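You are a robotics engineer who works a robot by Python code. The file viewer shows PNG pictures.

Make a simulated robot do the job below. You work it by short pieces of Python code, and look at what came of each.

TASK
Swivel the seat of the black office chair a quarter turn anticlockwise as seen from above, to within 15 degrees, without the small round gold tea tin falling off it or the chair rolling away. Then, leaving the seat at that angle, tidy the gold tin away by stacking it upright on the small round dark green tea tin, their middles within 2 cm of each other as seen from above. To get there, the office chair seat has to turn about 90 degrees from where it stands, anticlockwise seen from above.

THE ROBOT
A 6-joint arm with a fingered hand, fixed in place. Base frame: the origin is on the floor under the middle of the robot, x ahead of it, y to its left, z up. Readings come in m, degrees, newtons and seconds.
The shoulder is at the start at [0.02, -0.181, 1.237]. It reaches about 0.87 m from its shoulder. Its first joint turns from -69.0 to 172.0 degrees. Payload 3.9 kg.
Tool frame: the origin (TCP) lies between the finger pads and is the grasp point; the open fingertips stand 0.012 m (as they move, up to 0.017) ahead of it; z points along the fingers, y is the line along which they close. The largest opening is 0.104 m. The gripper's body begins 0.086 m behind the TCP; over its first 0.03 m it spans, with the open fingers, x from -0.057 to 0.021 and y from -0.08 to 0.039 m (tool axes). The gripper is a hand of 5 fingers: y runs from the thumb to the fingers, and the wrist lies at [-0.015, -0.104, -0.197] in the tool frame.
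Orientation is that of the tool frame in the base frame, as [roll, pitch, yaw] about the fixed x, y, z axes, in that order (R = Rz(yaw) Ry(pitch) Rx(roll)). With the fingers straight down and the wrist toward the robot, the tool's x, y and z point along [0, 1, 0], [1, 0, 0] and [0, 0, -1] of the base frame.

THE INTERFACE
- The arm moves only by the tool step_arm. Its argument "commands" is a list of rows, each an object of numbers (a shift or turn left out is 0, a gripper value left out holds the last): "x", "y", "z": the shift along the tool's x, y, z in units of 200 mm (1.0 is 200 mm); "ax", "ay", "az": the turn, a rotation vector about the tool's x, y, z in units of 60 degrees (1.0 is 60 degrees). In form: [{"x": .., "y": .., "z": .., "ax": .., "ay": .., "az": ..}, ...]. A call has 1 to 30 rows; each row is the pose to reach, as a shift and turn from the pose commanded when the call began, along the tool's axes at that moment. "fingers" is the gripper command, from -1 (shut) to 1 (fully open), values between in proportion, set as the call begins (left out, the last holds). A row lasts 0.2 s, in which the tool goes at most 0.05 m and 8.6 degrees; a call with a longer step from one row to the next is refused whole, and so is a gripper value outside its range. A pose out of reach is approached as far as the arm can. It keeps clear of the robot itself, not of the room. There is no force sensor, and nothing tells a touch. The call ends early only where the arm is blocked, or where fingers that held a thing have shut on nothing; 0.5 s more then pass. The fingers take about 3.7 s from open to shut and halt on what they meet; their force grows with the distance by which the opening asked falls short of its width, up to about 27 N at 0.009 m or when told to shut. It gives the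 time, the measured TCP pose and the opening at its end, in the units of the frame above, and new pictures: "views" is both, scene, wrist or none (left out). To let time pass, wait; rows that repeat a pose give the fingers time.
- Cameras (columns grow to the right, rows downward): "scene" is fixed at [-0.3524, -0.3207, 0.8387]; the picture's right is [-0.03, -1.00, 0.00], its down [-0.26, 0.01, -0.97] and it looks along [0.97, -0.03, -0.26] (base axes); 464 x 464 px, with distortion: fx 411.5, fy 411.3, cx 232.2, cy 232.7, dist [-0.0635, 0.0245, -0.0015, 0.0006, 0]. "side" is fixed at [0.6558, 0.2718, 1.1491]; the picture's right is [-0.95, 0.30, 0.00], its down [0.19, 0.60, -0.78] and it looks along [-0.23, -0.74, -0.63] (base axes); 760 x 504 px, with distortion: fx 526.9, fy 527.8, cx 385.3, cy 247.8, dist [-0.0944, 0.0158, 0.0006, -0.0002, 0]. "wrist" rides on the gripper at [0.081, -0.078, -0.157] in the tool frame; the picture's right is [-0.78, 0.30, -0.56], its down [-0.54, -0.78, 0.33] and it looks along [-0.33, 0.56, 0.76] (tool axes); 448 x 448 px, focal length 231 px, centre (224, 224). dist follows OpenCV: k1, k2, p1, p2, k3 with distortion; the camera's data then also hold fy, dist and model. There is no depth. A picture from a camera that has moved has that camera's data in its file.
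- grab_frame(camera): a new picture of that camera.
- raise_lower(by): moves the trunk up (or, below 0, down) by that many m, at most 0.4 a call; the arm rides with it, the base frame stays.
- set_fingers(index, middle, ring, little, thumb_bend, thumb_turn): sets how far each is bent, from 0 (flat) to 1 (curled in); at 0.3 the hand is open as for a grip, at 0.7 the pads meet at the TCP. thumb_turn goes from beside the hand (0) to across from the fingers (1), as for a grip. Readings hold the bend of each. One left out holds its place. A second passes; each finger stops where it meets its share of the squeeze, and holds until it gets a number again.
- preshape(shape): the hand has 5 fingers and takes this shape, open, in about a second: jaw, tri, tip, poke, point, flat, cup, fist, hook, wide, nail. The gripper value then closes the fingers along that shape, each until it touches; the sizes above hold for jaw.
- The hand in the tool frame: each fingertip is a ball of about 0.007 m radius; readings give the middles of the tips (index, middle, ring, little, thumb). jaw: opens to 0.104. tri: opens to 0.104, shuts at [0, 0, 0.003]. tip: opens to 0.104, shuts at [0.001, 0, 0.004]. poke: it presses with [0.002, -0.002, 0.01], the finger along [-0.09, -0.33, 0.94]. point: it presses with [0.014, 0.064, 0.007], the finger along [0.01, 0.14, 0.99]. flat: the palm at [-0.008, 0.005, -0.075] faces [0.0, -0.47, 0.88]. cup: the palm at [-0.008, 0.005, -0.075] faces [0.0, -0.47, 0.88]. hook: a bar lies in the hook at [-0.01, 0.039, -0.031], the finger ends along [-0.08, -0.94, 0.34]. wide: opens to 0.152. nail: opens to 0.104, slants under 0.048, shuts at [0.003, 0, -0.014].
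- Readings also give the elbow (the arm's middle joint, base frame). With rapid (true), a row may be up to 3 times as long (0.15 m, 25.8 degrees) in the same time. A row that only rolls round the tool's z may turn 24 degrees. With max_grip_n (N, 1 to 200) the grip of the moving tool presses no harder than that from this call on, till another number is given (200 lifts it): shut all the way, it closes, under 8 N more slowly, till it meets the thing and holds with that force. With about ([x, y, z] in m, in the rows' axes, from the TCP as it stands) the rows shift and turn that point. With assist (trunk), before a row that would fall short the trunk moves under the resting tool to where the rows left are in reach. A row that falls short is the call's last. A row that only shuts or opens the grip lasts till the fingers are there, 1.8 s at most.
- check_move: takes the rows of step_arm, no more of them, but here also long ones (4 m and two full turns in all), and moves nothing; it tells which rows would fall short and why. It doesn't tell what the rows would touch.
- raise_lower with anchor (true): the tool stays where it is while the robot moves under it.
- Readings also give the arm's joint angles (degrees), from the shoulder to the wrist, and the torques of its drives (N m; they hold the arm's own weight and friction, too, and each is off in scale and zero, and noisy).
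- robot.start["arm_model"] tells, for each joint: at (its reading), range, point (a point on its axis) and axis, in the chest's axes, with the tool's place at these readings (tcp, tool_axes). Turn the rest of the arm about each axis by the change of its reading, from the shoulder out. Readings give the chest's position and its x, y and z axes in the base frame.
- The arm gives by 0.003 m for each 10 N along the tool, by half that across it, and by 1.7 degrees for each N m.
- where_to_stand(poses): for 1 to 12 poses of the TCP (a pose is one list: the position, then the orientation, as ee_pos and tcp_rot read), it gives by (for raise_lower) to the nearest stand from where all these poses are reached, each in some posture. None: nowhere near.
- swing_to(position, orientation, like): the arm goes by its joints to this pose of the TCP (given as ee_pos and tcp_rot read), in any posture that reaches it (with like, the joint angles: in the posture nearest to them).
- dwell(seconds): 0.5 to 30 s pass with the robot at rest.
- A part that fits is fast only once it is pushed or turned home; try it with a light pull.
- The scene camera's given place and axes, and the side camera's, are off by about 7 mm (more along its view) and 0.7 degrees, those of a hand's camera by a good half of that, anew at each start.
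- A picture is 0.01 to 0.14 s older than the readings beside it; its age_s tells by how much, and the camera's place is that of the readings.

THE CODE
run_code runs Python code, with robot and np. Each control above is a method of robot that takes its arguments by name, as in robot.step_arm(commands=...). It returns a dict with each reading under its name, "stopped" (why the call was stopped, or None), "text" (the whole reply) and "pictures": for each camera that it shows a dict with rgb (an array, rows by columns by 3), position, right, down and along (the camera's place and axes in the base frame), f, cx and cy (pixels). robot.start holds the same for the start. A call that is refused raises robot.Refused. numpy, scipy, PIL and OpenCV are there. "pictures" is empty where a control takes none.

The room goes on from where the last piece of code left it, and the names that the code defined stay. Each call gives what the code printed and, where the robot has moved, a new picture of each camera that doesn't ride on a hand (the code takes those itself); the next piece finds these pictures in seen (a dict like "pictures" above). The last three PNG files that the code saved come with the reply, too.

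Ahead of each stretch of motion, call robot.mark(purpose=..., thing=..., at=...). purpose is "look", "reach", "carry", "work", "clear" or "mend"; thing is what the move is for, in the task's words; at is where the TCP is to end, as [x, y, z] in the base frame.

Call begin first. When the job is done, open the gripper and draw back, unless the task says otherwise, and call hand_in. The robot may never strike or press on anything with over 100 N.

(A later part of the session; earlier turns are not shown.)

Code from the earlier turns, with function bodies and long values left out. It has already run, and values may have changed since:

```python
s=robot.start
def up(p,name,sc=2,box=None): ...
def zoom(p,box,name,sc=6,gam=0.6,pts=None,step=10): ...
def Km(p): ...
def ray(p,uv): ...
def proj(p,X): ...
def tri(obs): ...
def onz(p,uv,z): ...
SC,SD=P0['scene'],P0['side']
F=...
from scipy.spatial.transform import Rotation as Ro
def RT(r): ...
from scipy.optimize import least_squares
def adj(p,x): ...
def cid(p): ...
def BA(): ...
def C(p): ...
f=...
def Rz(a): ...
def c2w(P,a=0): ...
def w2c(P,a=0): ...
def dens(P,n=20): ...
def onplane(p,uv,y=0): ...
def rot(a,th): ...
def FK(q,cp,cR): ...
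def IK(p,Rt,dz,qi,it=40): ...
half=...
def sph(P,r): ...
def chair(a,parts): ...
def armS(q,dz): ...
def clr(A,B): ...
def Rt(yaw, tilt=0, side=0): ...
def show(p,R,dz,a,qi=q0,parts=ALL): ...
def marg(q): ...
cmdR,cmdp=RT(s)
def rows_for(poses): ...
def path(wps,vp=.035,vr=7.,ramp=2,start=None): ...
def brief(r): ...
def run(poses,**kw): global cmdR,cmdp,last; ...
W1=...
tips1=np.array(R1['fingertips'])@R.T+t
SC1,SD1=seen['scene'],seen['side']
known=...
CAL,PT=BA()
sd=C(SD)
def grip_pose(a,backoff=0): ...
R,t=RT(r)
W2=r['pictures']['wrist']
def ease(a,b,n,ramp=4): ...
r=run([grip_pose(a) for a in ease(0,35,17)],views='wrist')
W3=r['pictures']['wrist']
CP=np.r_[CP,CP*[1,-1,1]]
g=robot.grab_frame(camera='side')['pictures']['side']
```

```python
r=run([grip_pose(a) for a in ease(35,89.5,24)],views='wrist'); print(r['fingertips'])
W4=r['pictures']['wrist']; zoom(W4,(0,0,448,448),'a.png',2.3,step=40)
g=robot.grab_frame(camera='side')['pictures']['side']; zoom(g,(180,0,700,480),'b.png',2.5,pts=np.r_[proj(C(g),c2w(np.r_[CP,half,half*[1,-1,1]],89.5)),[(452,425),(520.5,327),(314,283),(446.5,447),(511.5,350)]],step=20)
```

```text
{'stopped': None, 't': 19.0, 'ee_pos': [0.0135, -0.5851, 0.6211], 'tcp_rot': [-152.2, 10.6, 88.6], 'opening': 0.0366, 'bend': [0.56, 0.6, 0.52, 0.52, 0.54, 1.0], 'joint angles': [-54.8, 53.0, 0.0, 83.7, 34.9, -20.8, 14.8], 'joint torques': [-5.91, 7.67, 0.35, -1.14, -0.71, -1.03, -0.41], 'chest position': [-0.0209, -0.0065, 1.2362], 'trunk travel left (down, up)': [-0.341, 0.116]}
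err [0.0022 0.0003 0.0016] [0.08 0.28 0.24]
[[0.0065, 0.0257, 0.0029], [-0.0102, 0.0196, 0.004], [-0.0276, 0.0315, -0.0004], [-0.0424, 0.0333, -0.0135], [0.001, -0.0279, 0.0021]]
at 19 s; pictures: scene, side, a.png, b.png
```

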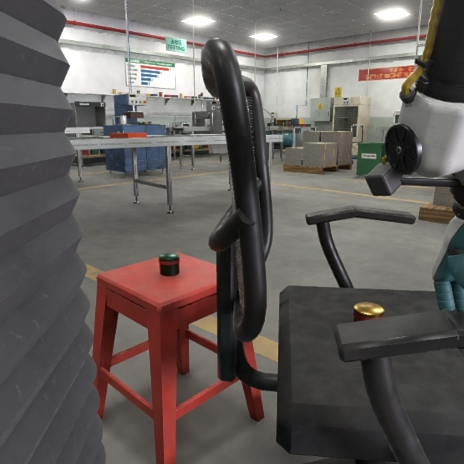

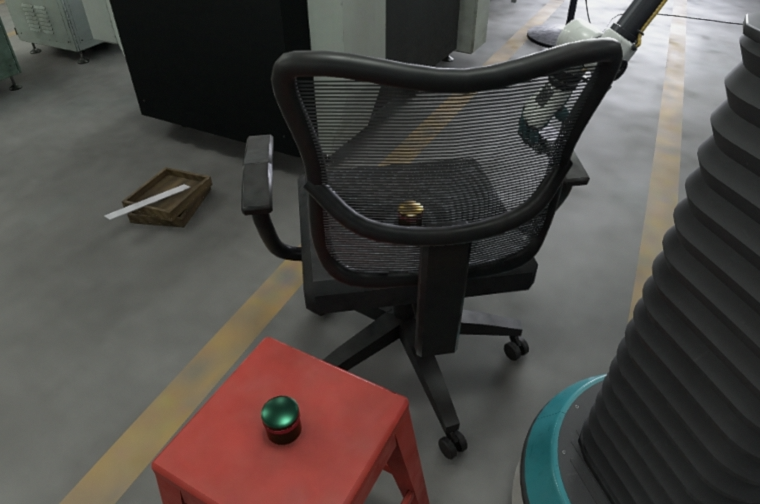

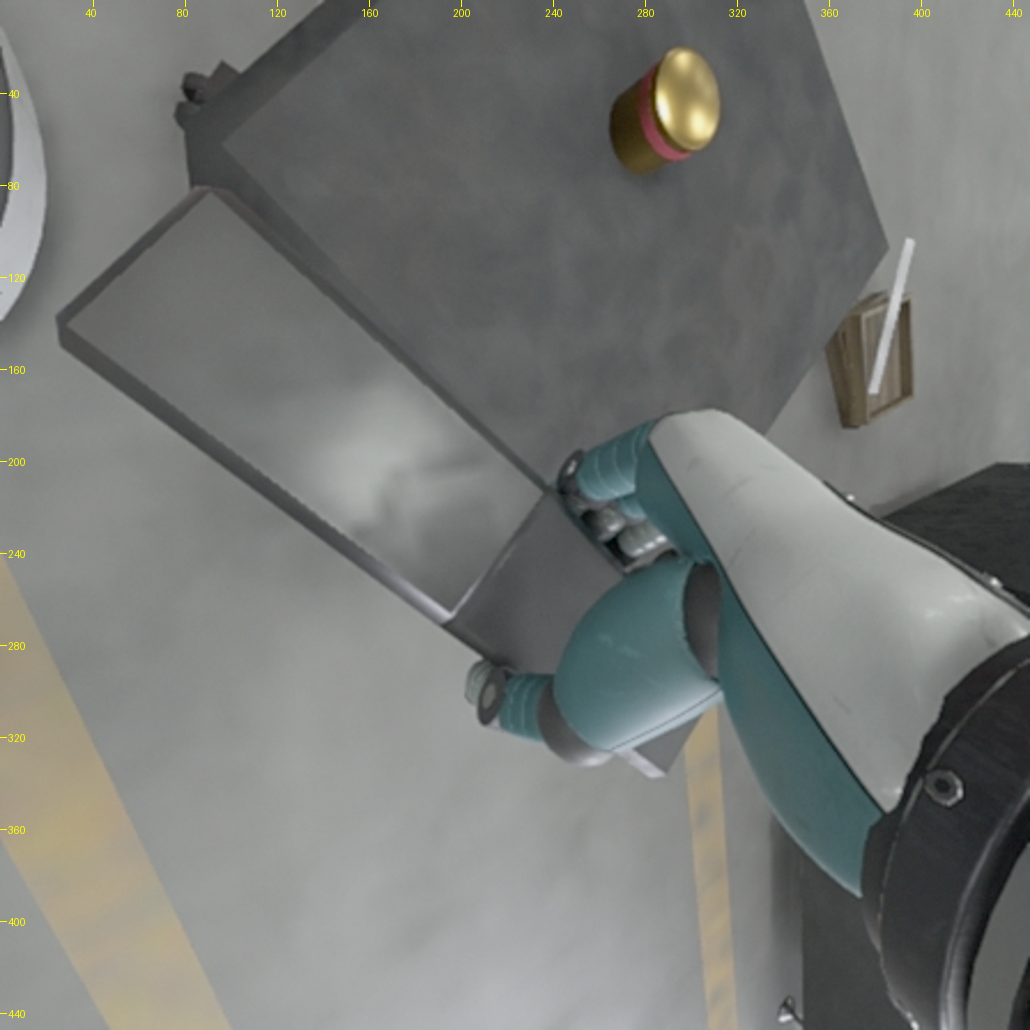

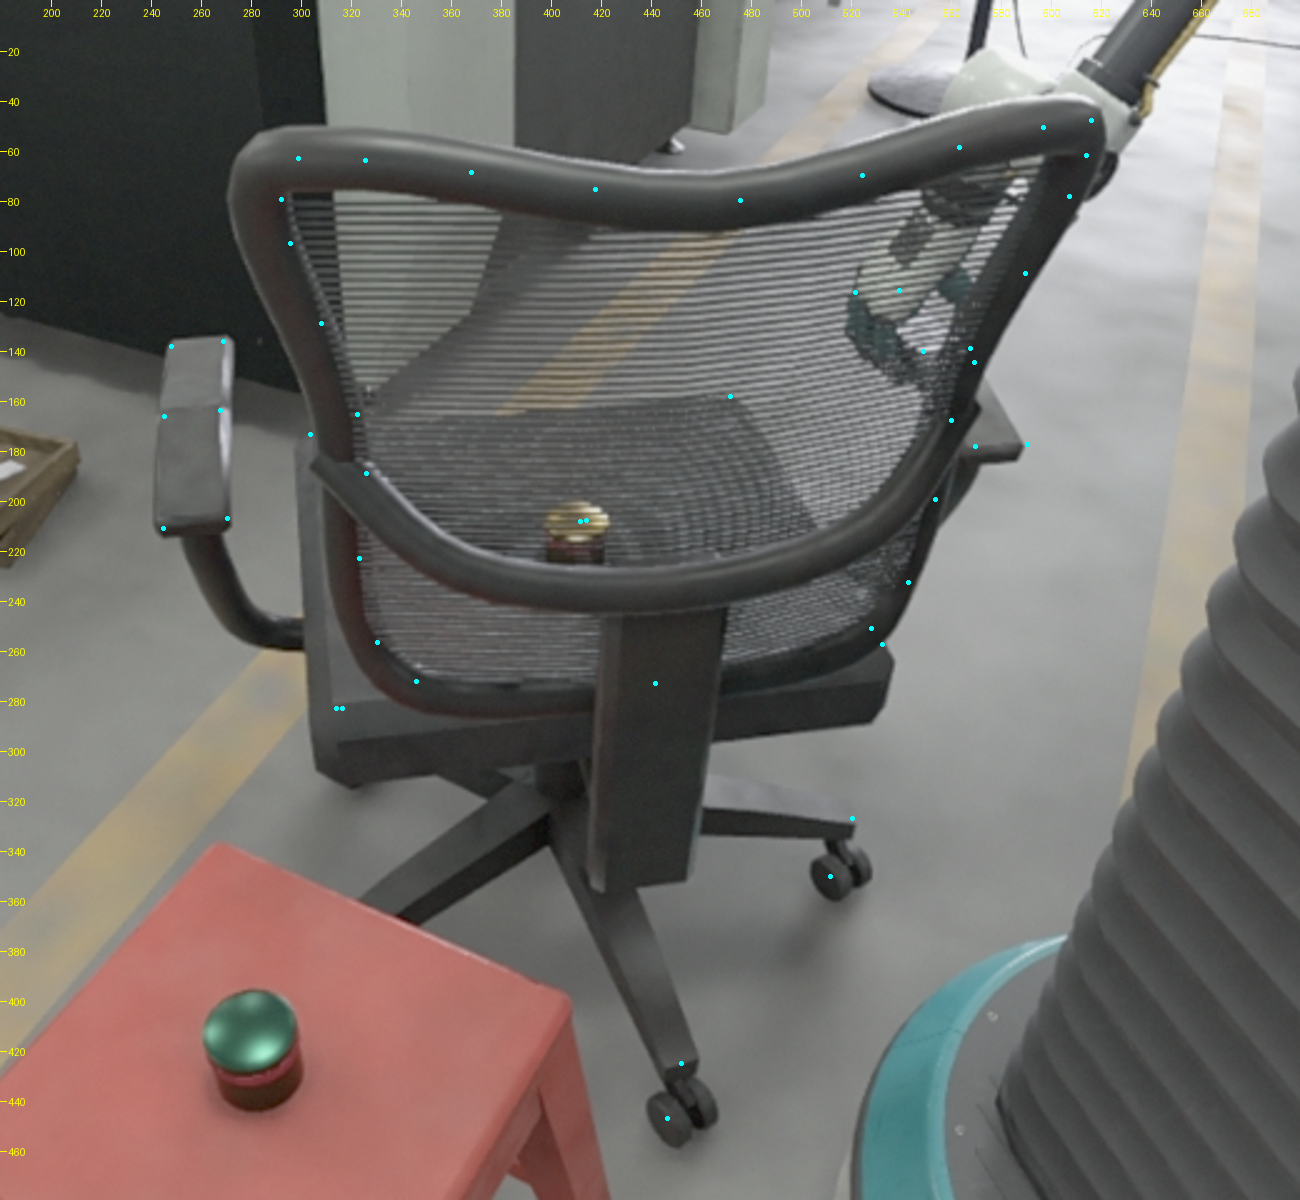

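```python
AX=np.array([.324,-.622,0]); ANG=89.2
SC4,SD4=seen['scene'],seen['side']
print(tri([(C(SC4),(368.7,308.3)),(C(SD4),(410,208)),(C(W4),(298,42.5))]))
GT=tri([(C(SC4),(368.7,308.3)),(C(SD4),(410,208)),(C(W4),(298,42.5))])[0]
pg,Rg=cmdp.copy(),cmdR.copy()
wps=[(pg+[.012,0,.025],Rg),(pg+[.05,0,.044],Rg),(pg+[.13,.005,.065],Rt(-12,-20,-9)),([GT[0],GT[1],.735],Rt(-20))]
ps=path(wps,vp=.03,ramp=2);q=np.array(last['joint angles'])
for p,R in ps: q,tx=show(p,R,0,ANG,q);print(p.round(3),tx)
print(robot.check_move(commands=rows_for(ps))['text'])
for dz in (-.06,-.12,-.18): print(dz,show([GT[0],GT[1],.735+dz],Rt(-20),dz,ANG,q)[1])
for dz in (-.18,-.12,-.06,0): print(dz,show([GT[0],GT[1],.675+dz],Rt(-20),dz,ANG,q)[1])
zoom(SC4,(180,20,464,400),'a.png',3,pts=proj(C(SC4),np.r_[c2w(np.r_[CP,half,half*[1,-1,1]],ANG),[GT]]),step=20)
```

```text
(array([ 0.3319, -0.5852,  0.5125]), [[-1.2, 0.4], [-0.1, -0.4], [0.5, 1.1]])
[ 0.015 -0.585  0.629] e0.000 q[-56  55  84  36 -20  16] el[-0.13 -0.45  1.11] wr[ 0.01 -0.56  0.85] upper 0.251 fore 0.147 hand 0.018
[ 0.024 -0.585  0.646] e0.000 q[-61  59  87  31 -18  26] el[-0.12 -0.47  1.13] wr[ 0.02 -0.56  0.87] upper 0.257 fore 0.163 hand 0.020
[ 0.049 -0.586  0.66 ] e0.000 q[-63  64  90  30 -19  33] el[-0.1  -0.48  1.15] wr[ 0.05 -0.56  0.88] upper 0.258 fore 0.178 hand 0.032
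[ 0.077 -0.585  0.668] e0.000 q[-62  67  91  31 -20  35] el[-0.08 -0.49  1.15] wr[ 0.07 -0.56  0.89] upper 0.255 fore 0.172 hand 0.038
[ 0.106 -0.583  0.676] e0.000 q[-61  69  92  31 -20  40] el[-0.07 -0.49  1.16] wr[ 0.09 -0.56  0.9 ] upper 0.254 fore 0.168 hand 0.043
[ 0.134 -0.581  0.683] e0.000 q[-60  70  92  29 -19  46] el[-0.06 -0.49  1.16] wr[ 0.11 -0.56  0.9 ] upper 0.252 fore 0.165 hand 0.056
[ 0.162 -0.579  0.69 ] e0.000 q[-57  71  92  28 -18  50] el[-0.06 -0.49  1.15] wr[ 0.13 -0.56  0.91] upper 0.250 fore 0.163 hand 0.075
[ 0.191 -0.579  0.697] e0.000 q[-54  70  92  28 -18  51] el[-0.06 -0.49  1.15] wr[ 0.14 -0.56  0.91] upper 0.247 fore 0.162 hand 0.098
[ 0.219 -0.579  0.705] e0.000 q[-50  69  91  30 -19  49] el[-0.05 -0.49  1.14] wr[ 0.16 -0.56  0.92] upper 0.242 fore 0.162 hand 0.111
[ 0.247 -0.58   0.712] e0.000 q[-44  67  91  32 -21  46] el[-0.05 -0.49  1.13] wr[ 0.18 -0.56  0.92] upper 0.236 fore 0.161 hand 0.122
[ 0.275 -0.582  0.72 ] e0.000 q[-39  65  90  35 -23  42] el[-0.05 -0.48  1.11] wr[ 0.19 -0.56  0.93] upper 0.226 fore 0.160 hand 0.128
[ 0.304 -0.583  0.727] e0.000 q[-33  63  89  36 -24  39] el[-0.04 -0.47  1.09] wr[ 0.21 -0.56  0.93] upper 0.215 fore 0.157 hand 0.131
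[ 0.323 -0.585  0.732] e0.000 q[-29  61  88  37 -25  36] el[-0.04 -0.47  1.08] wr[ 0.22 -0.56  0.93] upper 0.206 fore 0.153 hand 0.133
[ 0.332 -0.585  0.735] e0.000 q[-27  60  87  38 -26  36] el[-0.03 -0.47  1.08] wr[ 0.23 -0.56  0.93] upper 0.201 fore 0.152 hand 0.134
every row is in reach
fingertips at the last pose, as now bent (base frame): [[0.358, -0.588, 0.733], [0.348, -0.601, 0.732], [0.353, -0.621, 0.736], [0.349, -0.637, 0.749], [0.307, -0.575, 0.734]]
-0.06 e0.000 q[-27  60  87  38 -26  36] el[-0.03 -0.47  1.02] wr[ 0.23 -0.56  0.87] upper 0.159 fore 0.132 hand 0.133
-0.12 e0.000 q[-27  60  87  38 -26  36] el[-0.03 -0.47  0.96] wr[ 0.23 -0.56  0.81] upper 0.123 fore 0.124 hand 0.125
-0.18 e0.000 q[-27  60  87  38 -26  36] el[-0.03 -0.47  0.9 ] wr[ 0.23 -0.56  0.75] upper 0.094 fore 0.118 hand 0.117
-0.18 e0.000 q[-15  48  75  42 -27  16] el[-0.02 -0.43  0.83] wr[ 0.23 -0.56  0.69] upper 0.073 fore 0.080 hand 0.110
-0.12 e0.000 q[-15  48  75  42 -27  16] el[-0.02 -0.43  0.89] wr[ 0.23 -0.56  0.75] upper 0.090 fore 0.092 hand 0.117
-0.06 e0.000 q[-15  48  75  42 -27  16] el[-0.02 -0.43  0.95] wr[ 0.23 -0.56  0.81] upper 0.116 fore 0.096 hand 0.125
0 e0.000 q[-15  48  75  42 -27  16] el[-0.02 -0.43  1.01] wr[ 0.23 -0.56  0.87] upper 0.147 fore 0.107 hand 0.133
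at 19 s; pictures: scene, side, a.png
```

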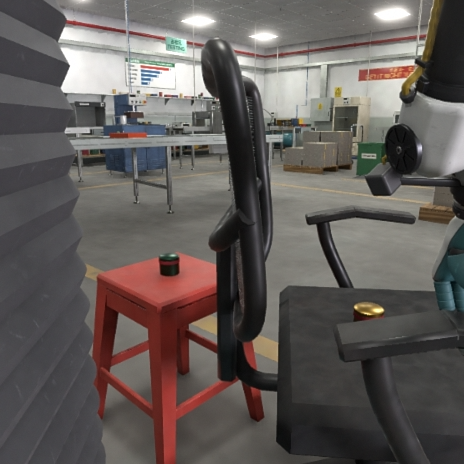

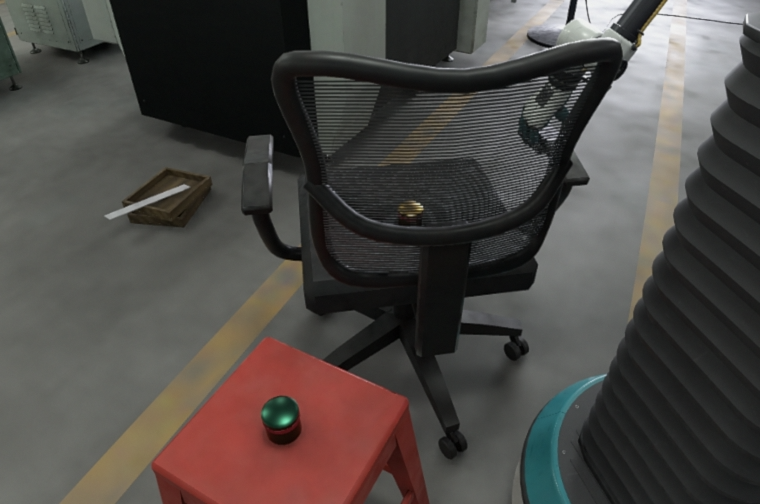

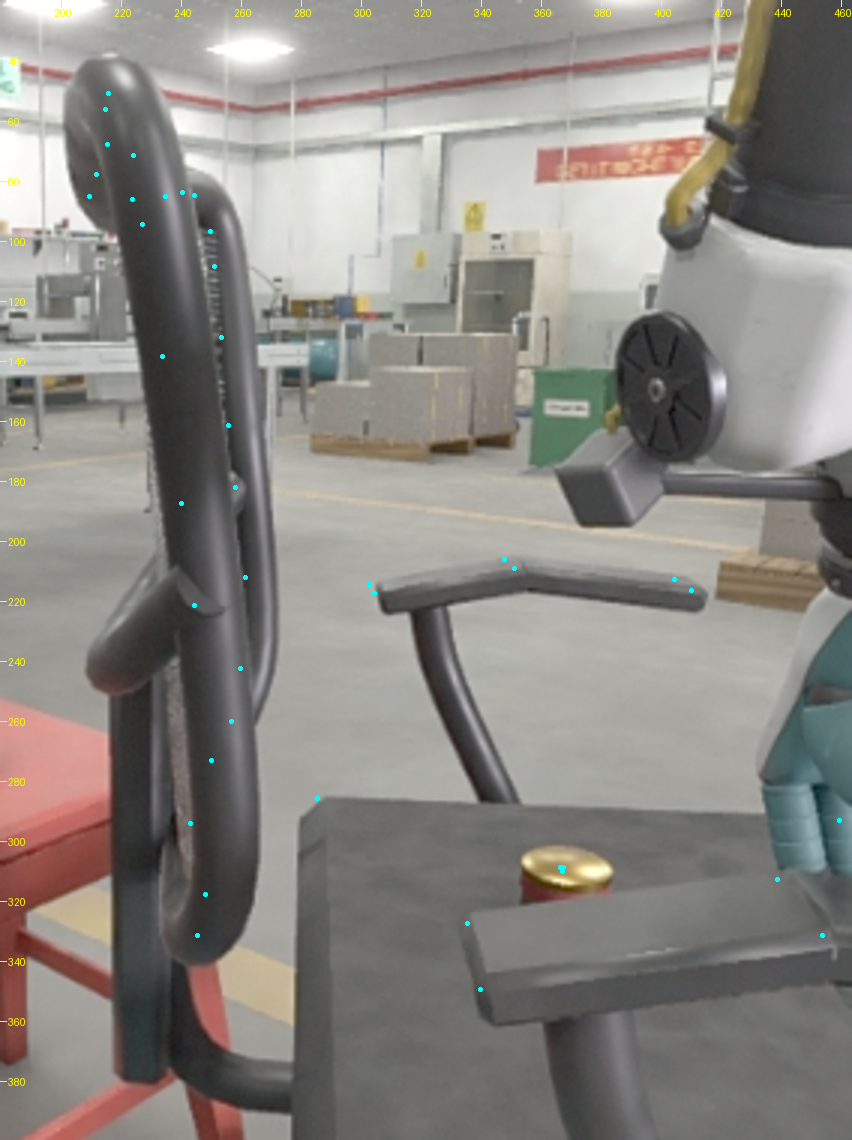

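```python
robot.mark(purpose='clear',thing='armrest of the black office chair',at=(pg+[.05,0,.044]).tolist())
r=run([(pg,Rg)],fingers=1)
if r['opening']<.098: r=run([(pg,Rg)]*2)
if r['opening']>.098:
    robot.mark(purpose='reach',thing='small round gold tea tin',at=[float(GT[0]),float(GT[1]),.492])
    r=run(ps,views='wrist'); W5=r['pictures']['wrist']
    zoom(W5,(0,0,448,448),'a.png',2.3,step=40,pts=proj(C(W5),[GT,PT['green top']]))
```

```text
{'stopped': None, 't': 21.7, 'ee_pos': [0.0101, -0.5864, 0.6221], 'tcp_rot': [-152.4, 10.8, 88.3], 'opening': 0.0946, 'bend': [0.31, 0.3, 0.3, 0.3, 0.35, 0.97], 'joint angles': [-55.1, 53.1, 0.0, 83.6, 34.7, -20.4, 15.2], 'joint torques': [-3.06, 7.22, 0.13, 0.95, -0.58, 0.13, -0.05], 'chest position': [-0.0221, -0.0044, 1.2374], 'trunk travel left (down, up)': [-0.341, 0.116]}
err [-0.0012 -0.001   0.0026] [-0.12  0.09 -0.03]
{'stopped': None, 't': 22.6, 'ee_pos': [0.0102, -0.5863, 0.6221], 'tcp_rot': [-152.5, 10.8, 88.3], 'opening': 0.0946, 'bend': [0.31, 0.3, 0.3, 0.3, 0.35, 0.97], 'joint angles': [-55.1, 53.1, 0.0, 83.6, 34.7, -20.4, 15.2], 'joint torques': [-3.52, 7.84, 0.3, 0.9, -0.48, 0.22, -0.03], 'chest position': [-0.0222, -0.0044, 1.2374], 'trunk travel left (down, up)': [-0.341, 0.116]}
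err [-0.0011 -0.0009  0.0026] [-0.12 -0.01 -0.01]
at 23 s; pictures: scene, side
```

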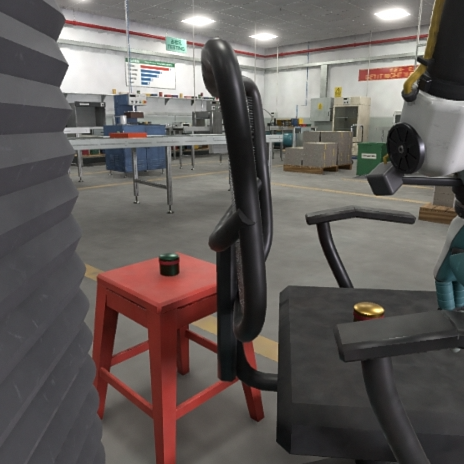

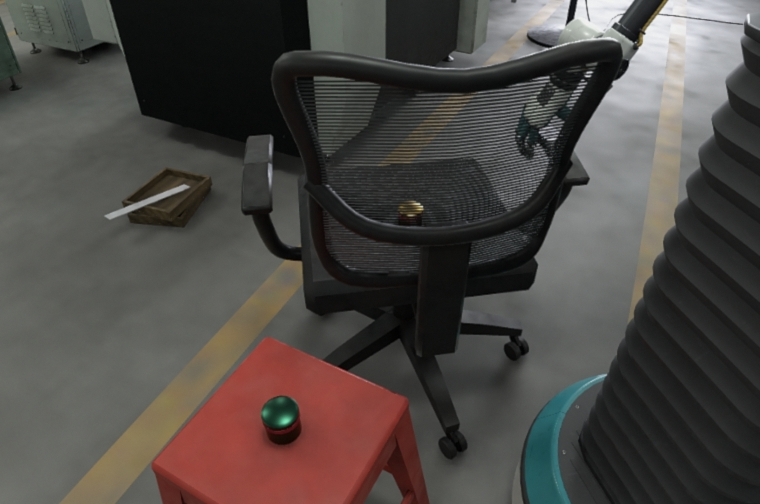

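```python
R,t=RT(last); print(last['fingertips']); print(w2c(np.array(last['fingertips'])@R.T+t,ANG).round(4))
for p,Rr in ps[:5]: print(w2c(np.array(last['fingertips'])[[0,4]]@Rr.T+p,ANG).round(3).tolist())
zoom(robot.grab_frame(camera='wrist')['pictures']['wrist'],(0,0,448,448),'a.png',2.3,step=40)
```

```text
[[0.0059, 0.0578, 0.0027], [-0.0111, 0.0588, 0.0044], [-0.0269, 0.0601, 0.001], [-0.0434, 0.0571, -0.0195], [-0.0002, -0.0589, 0.0003]]
[[-2.000e-04  2.660e-01  5.924e-01]
 [-1.710e-02  2.642e-01  5.937e-01]
 [-3.190e-02  2.600e-01  5.990e-01]
 [-4.360e-02  2.519e-01  6.213e-01]
 [-6.000e-03  3.684e-01  6.486e-01]]
[[0.001, 0.262, 0.599], [-0.005, 0.364, 0.655]]
[[0.003, 0.252, 0.616], [-0.003, 0.355, 0.672]]
[[0.006, 0.227, 0.63], [-0.0, 0.33, 0.687]]
[[0.01, 0.199, 0.639], [0.005, 0.302, 0.694]]
[[0.014, 0.17, 0.649], [0.012, 0.275, 0.699]]
at 25 s; pictures: a.png
```

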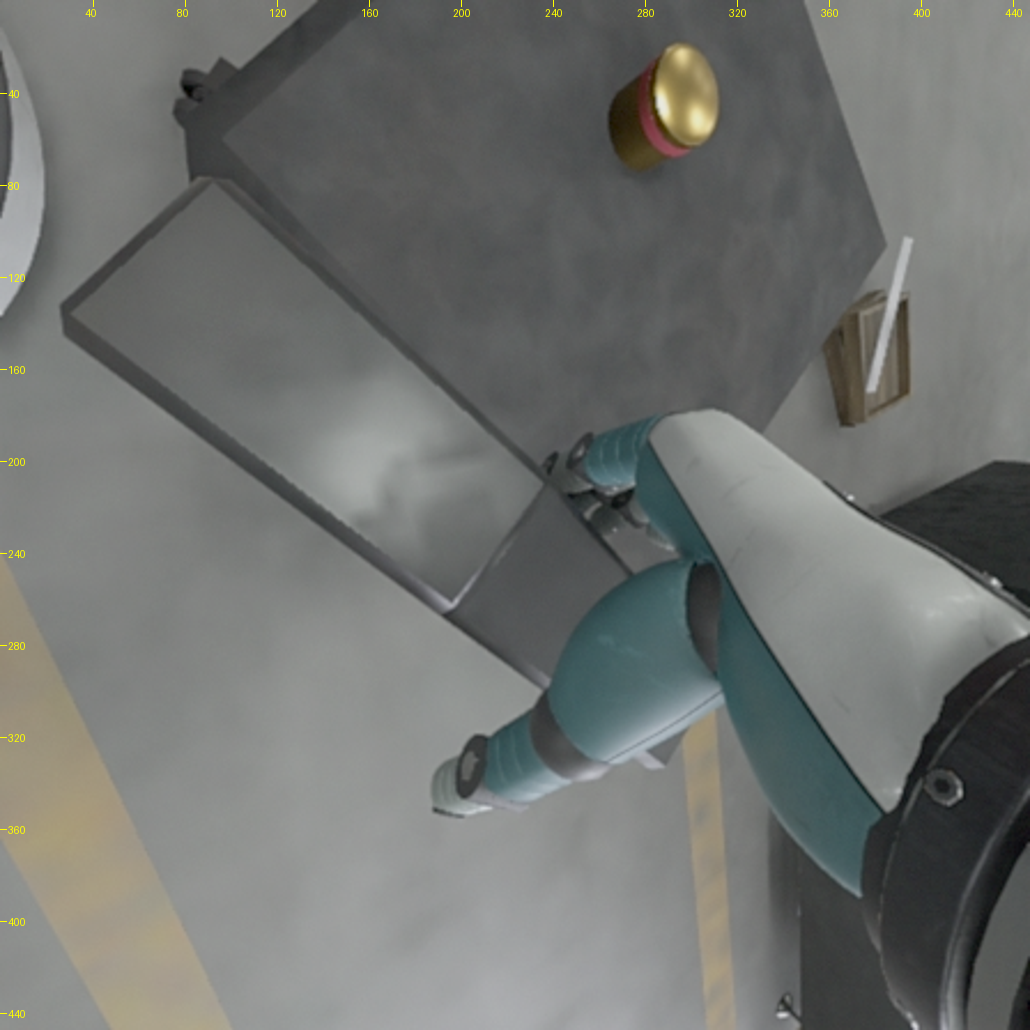

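```python
robot.mark(purpose='reach',thing='small round gold tea tin',at=[float(GT[0]),float(GT[1]),.492])
r=run(ps,views='wrist'); W5=r['pictures']['wrist']
if not r['stopped']:
    last=robot.preshape(shape='tri'); brief(last); print(last['fingertips'])
W5=robot.grab_frame(camera='wrist')['pictures']['wrist']
zoom(W5,(0,0,448,448),'a.png',2.3,step=40,pts=proj(C(W5),[GT,PT['green top']]))
```

```text
{'stopped': None, 't': 29.0, 'ee_pos': [0.3318, -0.5843, 0.7362], 'tcp_rot': [-179.8, 0.0, 70.3], 'opening': 0.0946, 'bend': [0.31, 0.3, 0.3, 0.3, 0.35, 0.97], 'joint angles': [-27.6, 60.7, 0.0, 88.4, 35.9, -26.4, 37.8], 'joint torques': [2.65, 13.05, 0.35, 2.38, -0.96, 0.61, -0.07], 'chest position': [-0.0204, -0.0055, 1.2366], 'trunk travel left (down, up)': [-0.341, 0.116]}
err [-0.0001  0.0009  0.0012] [0.07 0.19 0.3 ]
{'stopped': None, 't': 30.6, 'ee_pos': [0.332, -0.5845, 0.7366], 'tcp_rot': [-179.8, 0.0, 70.3], 'opening': 0.0946, 'bend': [0.31, 0.3, 0.92, 0.92, 0.35, 0.97], 'joint angles': [-27.6, 60.7, 0.0, 88.4, 35.9, -26.4, 37.9], 'joint torques': [2.39, 12.92, 0.25, 2.4, -0.93, 0.49, -0.11], 'chest position': [-0.0205, -0.0055, 1.2366], 'trunk travel left (down, up)': [-0.341, 0.116]}
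[[0.0075, 0.0582, 0.0031], [-0.0091, 0.0588, 0.004], [-0.0251, -0.008, -0.0503], [-0.0361, -0.0091, -0.0555], [-0.0004, -0.0595, 0.0006]]
at 32 s; pictures: scene, side, a.png
```

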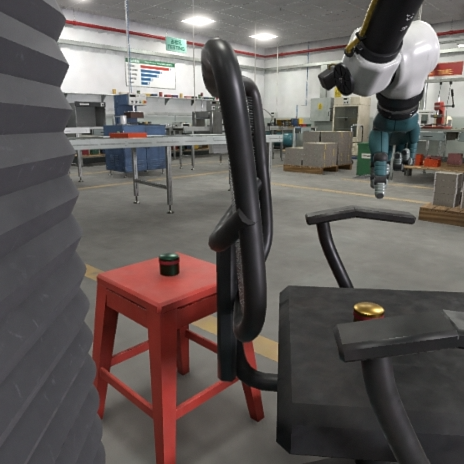

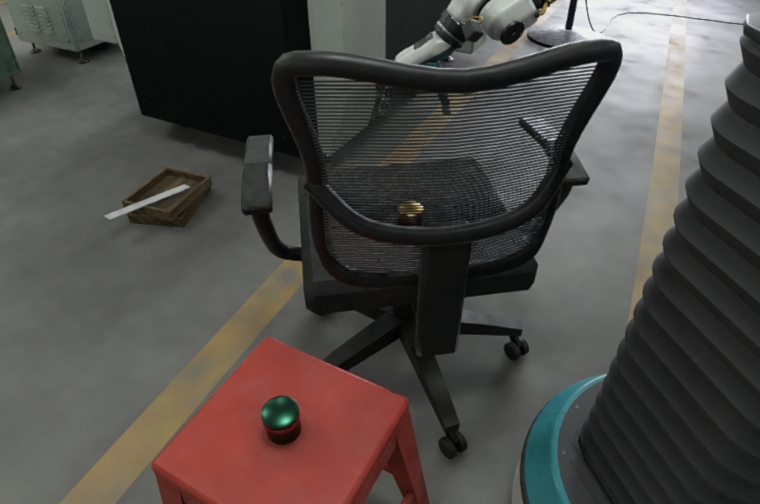

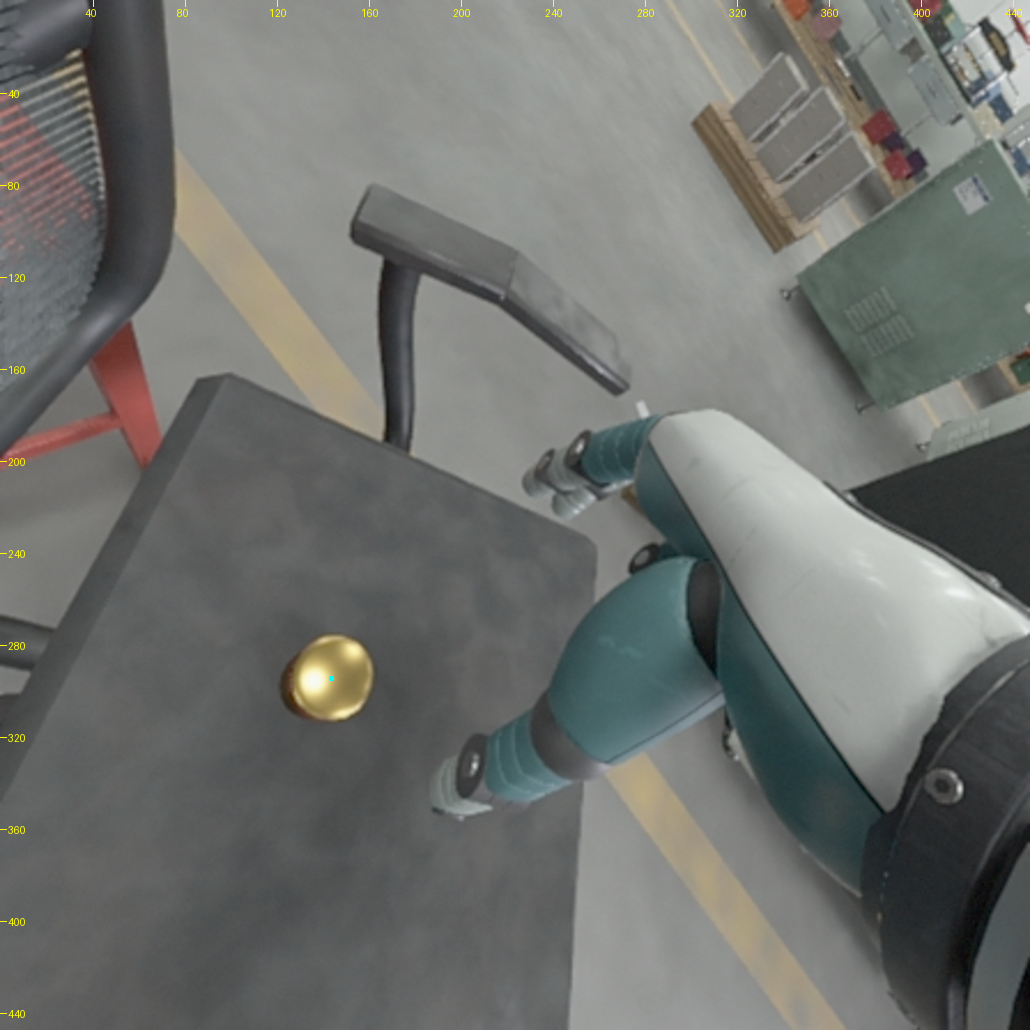

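```python
def trunk(by,**kw):
    global last,cmdp
    p0=np.array(last['ee_pos']); tr0=last['trunk travel left (down, up)'][1]
    last=robot.raise_lower(by=by,**kw); brief(last)
    d=tr0-last['trunk travel left (down, up)'][1]
    if not kw.get('anchor'): cmdp=cmdp+[0,0,d]
    print('moved',(np.array(last['ee_pos'])-p0).round(4),'err',(np.array(last['ee_pos'])-cmdp).round(4),last['elbow'])
    if last['stopped']: print(last['text'])
trunk(-.18)
W6=robot.grab_frame(camera='wrist')['pictures']['wrist']
def circ(c,r,n=16): a=np.linspace(0,2*np.pi,n,endpoint=False); return np.array(c)+r*np.c_[np.cos(a),np.sin(a),0*a]
zoom(W6,(100,180,300,380),'a.png',5,step=20,pts=proj(C(W6),np.r_[[GT],circ(GT,.0255),circ(GT-[0,0,.048],.025)]))
```

```text
{'stopped': None, 't': 36.5, 'ee_pos': [0.3322, -0.5843, 0.5503], 'tcp_rot': [-179.1, 0.4, 70.3], 'opening': 0.0946, 'bend': [0.31, 0.3, 0.95, 0.96, 0.35, 0.97], 'joint angles': [-41.1, 75.2, 0.0, 83.8, -16.8, -6.0, 107.8], 'joint torques': [0.99, 9.21, 0.31, -0.05, 0.17, -0.1, -0.16], 'chest position': [0.0313, -0.0047, 1.052], 'trunk travel left (down, up)': [-0.161, 0.296]}
moved [ 0.0002  0.0002 -0.1863] err [ 0.0003  0.0009 -0.0047] [0.0183, -0.5004, 0.9694]
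at 38 s; pictures: scene, side, a.png
```

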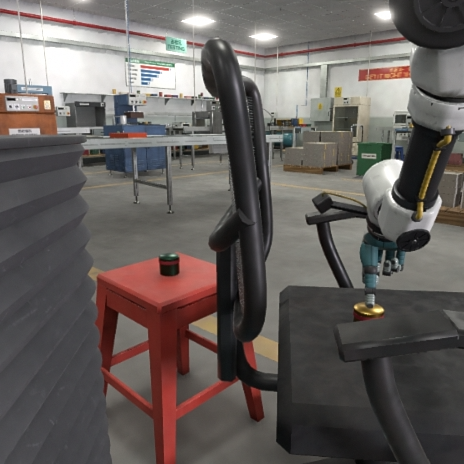

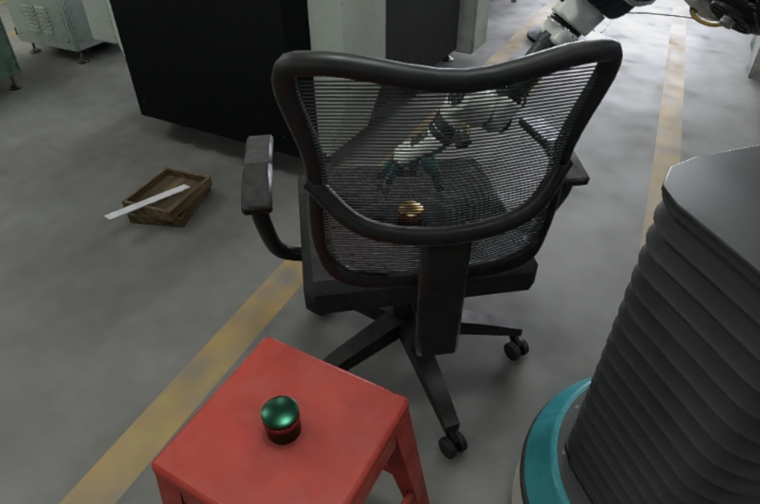

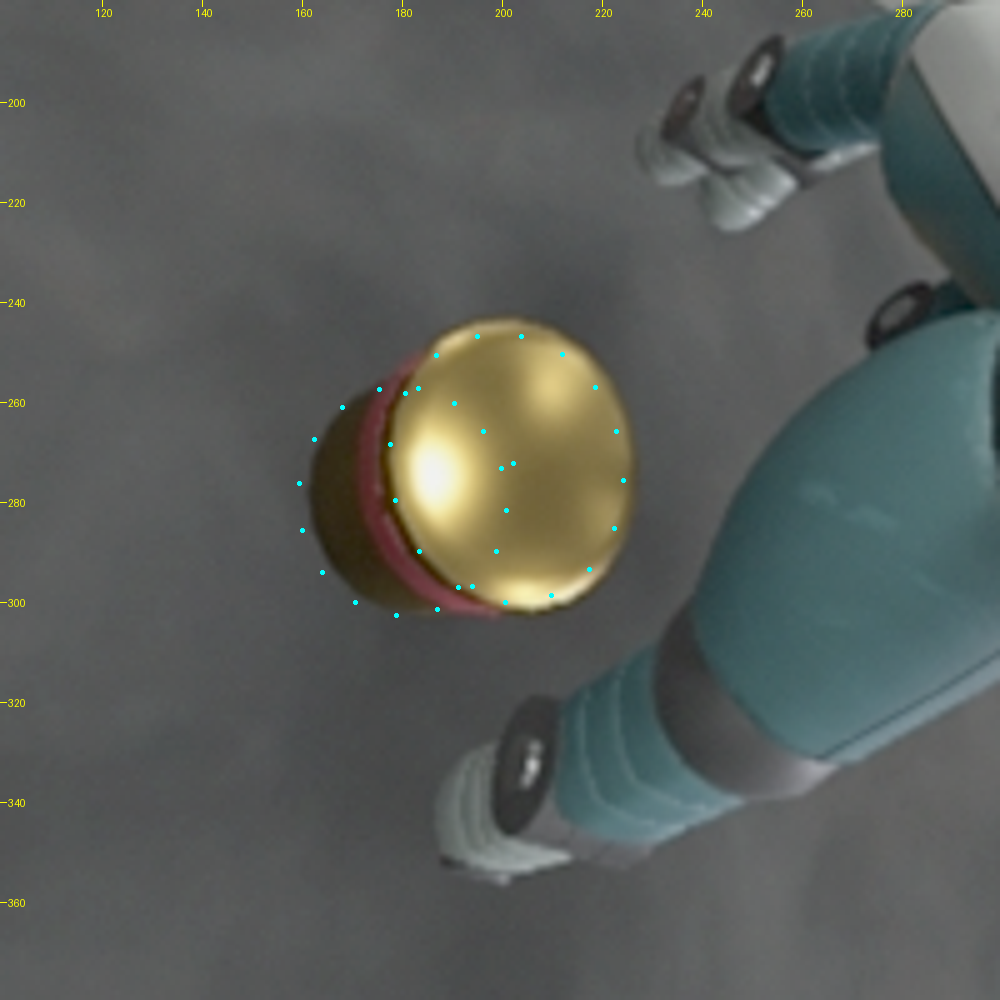

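```python
print(last['chest axes'],last['chest position'])
CH={0:(np.array(s['chest position']),np.array(s['chest axes']).T),-.18:(np.array(last['chest position']),np.array(last['chest axes']).T)}
cp0,cR0=CH[-.18]; print(Ro.from_matrix(cR0).as_euler('xyz',degrees=True))
q=np.array(last['joint angles']); print(FK(q,cp0,cR0))
print(tri([(C(SC4),(368.7,308.3)),(C(SD4),(410,208)),(C(W4),(298,42.5)),(C(W5),(143.7,294)),(C(W6),(202.6,270.8))]))
for z in (.55,.535,.52,.505,.49):
    q,tx=show([GT[0],GT[1],z],Rt(-20),0,ANG,q);print(z,tx)
print(robot.check_move(commands=[{'z':0}])['text'])
print(robot.check_move(commands=[{'z':.1},{'z':.2},{'z':.3}])['text'])
R,t=RT(last); print((np.array(last['fingertips'])@R.T+t).round(4))
print(last['text'])
```

```text
[[0.9738, 0.001, -0.2276], [0.0, 1.0, 0.0043], [0.2276, -0.0042, 0.9738]] [0.0313, -0.0047, 1.052]
[ 0.25351539 13.15509993  0.05820957]
(array([ 0.33262447, -0.58145071,  0.5537747 ]), array([[ 0.33746629,  0.94116418, -0.018463  ],
       [ 0.94131628, -0.33754793, -0.00447315],
       [-0.01043764, -0.01585975, -0.99984339]]), array([[ 0.0715672 , -0.1117653 ,  1.04366857],
       [ 0.07162021, -0.18146613,  1.04356347],
       [ 0.05109554, -0.27750546,  1.02870957],
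       [ 0.02063156, -0.50140432,  0.96980605],
       [ 0.06671249, -0.5401526 ,  0.88805128],
       [ 0.23291717, -0.55939478,  0.75278898],
       [ 0.26318898, -0.57077478,  0.7083495 ]]))
(array([ 0.3325, -0.5854,  0.5123]), [[-1.2, 0.3], [-0.4, -0.3], [0.7, 0.9], [-0.0, 0.1], [-0.2, 0.8]])
0.55 e0.000 q[-39  72  84  -8  -7  96] el[ 0.01 -0.5   0.96] wr[ 0.23 -0.56  0.75] upper 0.064 fore 0.129 hand 0.116
0.535 e0.000 q[-32  65  87  17 -13  63] el[-0.   -0.48  0.92] wr[ 0.23 -0.56  0.73] upper 0.061 fore 0.122 hand 0.115
0.52 e0.000 q[-26  61  86  26 -16  49] el[-0.01 -0.47  0.9 ] wr[ 0.23 -0.56  0.72] upper 0.058 fore 0.113 hand 0.113
0.505 e0.000 q[-22  57  84  31 -18  39] el[-0.01 -0.46  0.88] wr[ 0.23 -0.56  0.7 ] upper 0.053 fore 0.099 hand 0.111
0.49 e0.000 q[-19  53  82  35 -19  31] el[-0.01 -0.45  0.86] wr[ 0.23 -0.56  0.69] upper 0.048 fore 0.087 hand 0.110
every row is in reach
fingertips at the last pose, as now bent (base frame): [[0.386, -0.597, 0.547], [0.381, -0.614, 0.546], [0.315, -0.606, 0.606], [0.31, -0.616, 0.613], [0.272, -0.565, 0.551]]
every row is in reach
fingertips at the last pose, as now bent (base frame): [[0.385, -0.597, 0.487], [0.38, -0.614, 0.486], [0.314, -0.606, 0.546], [0.309, -0.616, 0.553], [0.271, -0.565, 0.491]]
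[[ 0.3895 -0.5969  0.5462]
 [ 0.3844 -0.6127  0.5454]
 [ 0.3182 -0.6052  0.6051]
 [ 0.3138 -0.6155  0.613 ]
 [ 0.276  -0.5646  0.5506]]
t: 36.5
ee_pos: [0.3322, -0.5843, 0.5503]
tcp_rot: [-179.1, 0.4, 70.3]
opening: 0.0946
shape: tri
bend: [0.31, 0.3, 0.95, 0.96, 0.35, 0.97]
fingertips: [[0.0075, 0.0582, 0.0031], [-0.0091, 0.0588, 0.004], [-0.0248, -0.007, -0.0545], [-0.036, -0.0078, -0.0623], [-0.0004, -0.0595, 0.0006]]
joint angles: [-41.1, 75.2, 0.0, 83.8, -16.8, -6.0, 107.8]
joint torques: [0.99, 9.21, 0.31, -0.05, 0.17, -0.1, -0.16]
elbow: [0.0183, -0.5004, 0.9694]
trunk travel left (down, up): [-0.161, 0.296]
chest position: [0.0313, -0.0047, 1.052]
chest axes: [[0.9738, 0.001, -0.2276], [0.0, 1.0, 0.0043], [0.2276, -0.0042, 0.9738]]
at 40 s; pictures: scene, side
```

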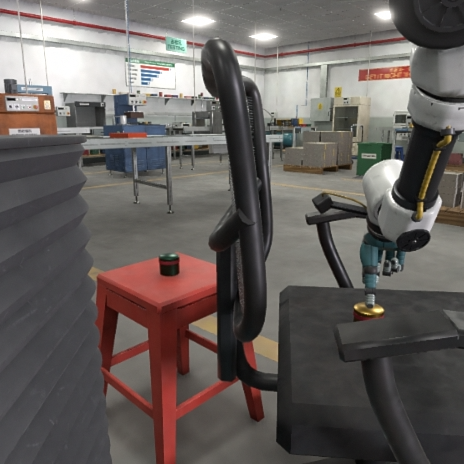

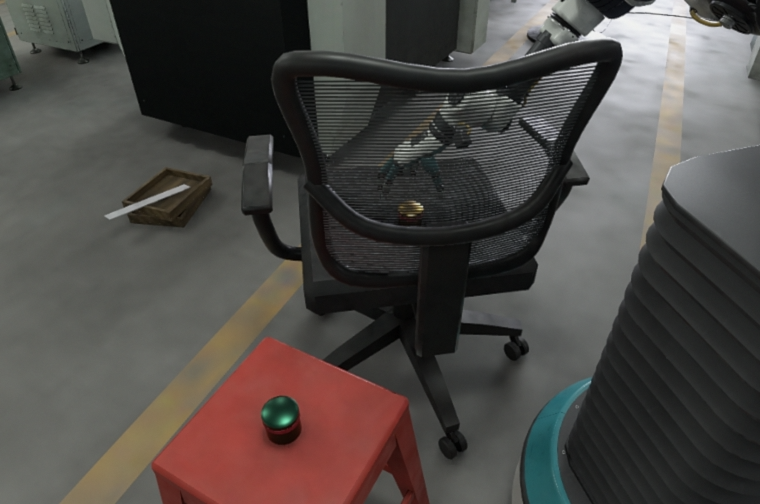

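```python
cmdR,cmdp=RT(last)
GT=np.array([.3325,-.5854,.5123])
Rp=Rt(-20); pp=np.array([GT[0],GT[1],.493])+.0008*Rp[:,0]
r=run(path([(pp,Rp)],vp=.012,ramp=1),views='wrist'); W7=r['pictures']['wrist']
R,t=RT(r); d=R.T@(GT-t); print('tin top in tool',d)
if abs(d[0])<.004 and abs(d[1])<.006 and not r['stopped']:
    r=run([(pp,Rp)]*2,fingers=-1,max_grip_n=12,views='wrist'); print(r['fingertips'])
    RGRIP=r
W8=robot.grab_frame(camera='wrist')['pictures']['wrist']
zoom(W7,(130,170,330,370),'a.png',4,step=20,pts=proj(C(W7),np.r_[[GT],circ(GT,.027)]))
zoom(W8,(130,170,330,370),'b.png',4,step=20,pts=proj(C(W8),np.r_[[GT],circ(GT,.027)]))
```

```text
{'stopped': None, 't': 44.8, 'ee_pos': [0.3304, -0.586, 0.4935], 'tcp_rot': [-179.8, 0.1, 69.8], 'opening': 0.0946, 'bend': [0.31, 0.3, 0.95, 0.96, 0.35, 0.97], 'joint angles': [-20.7, 55.0, 0.0, 83.5, 31.5, -18.5, 36.9], 'joint torques': [0.51, 12.65, 0.31, 2.19, -0.79, 0.62, -0.03], 'chest position': [0.0314, -0.0046, 1.0521], 'trunk travel left (down, up)': [-0.161, 0.296]}
err [-0.0024 -0.0014  0.0005] [-0.03  0.22 -0.2 ]
tin top in tool [ 0.00125541  0.00169801 -0.01880826]
{'stopped': None, 't': 48.6, 'ee_pos': [0.3305, -0.586, 0.4935], 'tcp_rot': [-180.0, 0.1, 69.7], 'opening': 0.0455, 'bend': [0.53, 0.53, 1.0, 1.0, 0.53, 1.0], 'joint angles': [-20.7, 55.0, 0.0, 83.5, 31.5, -18.5, 36.9], 'joint torques': [0.79, 12.4, 0.08, 2.85, -0.79, 0.5, -0.09], 'chest position': [0.0315, -0.0046, 1.0521], 'trunk travel left (down, up)': [-0.161, 0.296]}
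err [-0.0023 -0.0014  0.0005] [-0.09  0.03 -0.3 ]
[[0.0087, 0.0294, 0.0038], [-0.0092, 0.0291, 0.0044], [-0.0241, -0.0077, -0.0629], [-0.0363, -0.0074, -0.0681], [0.0003, -0.0316, 0.0037]]
at 49 s; pictures: scene, side, a.png, b.png
```

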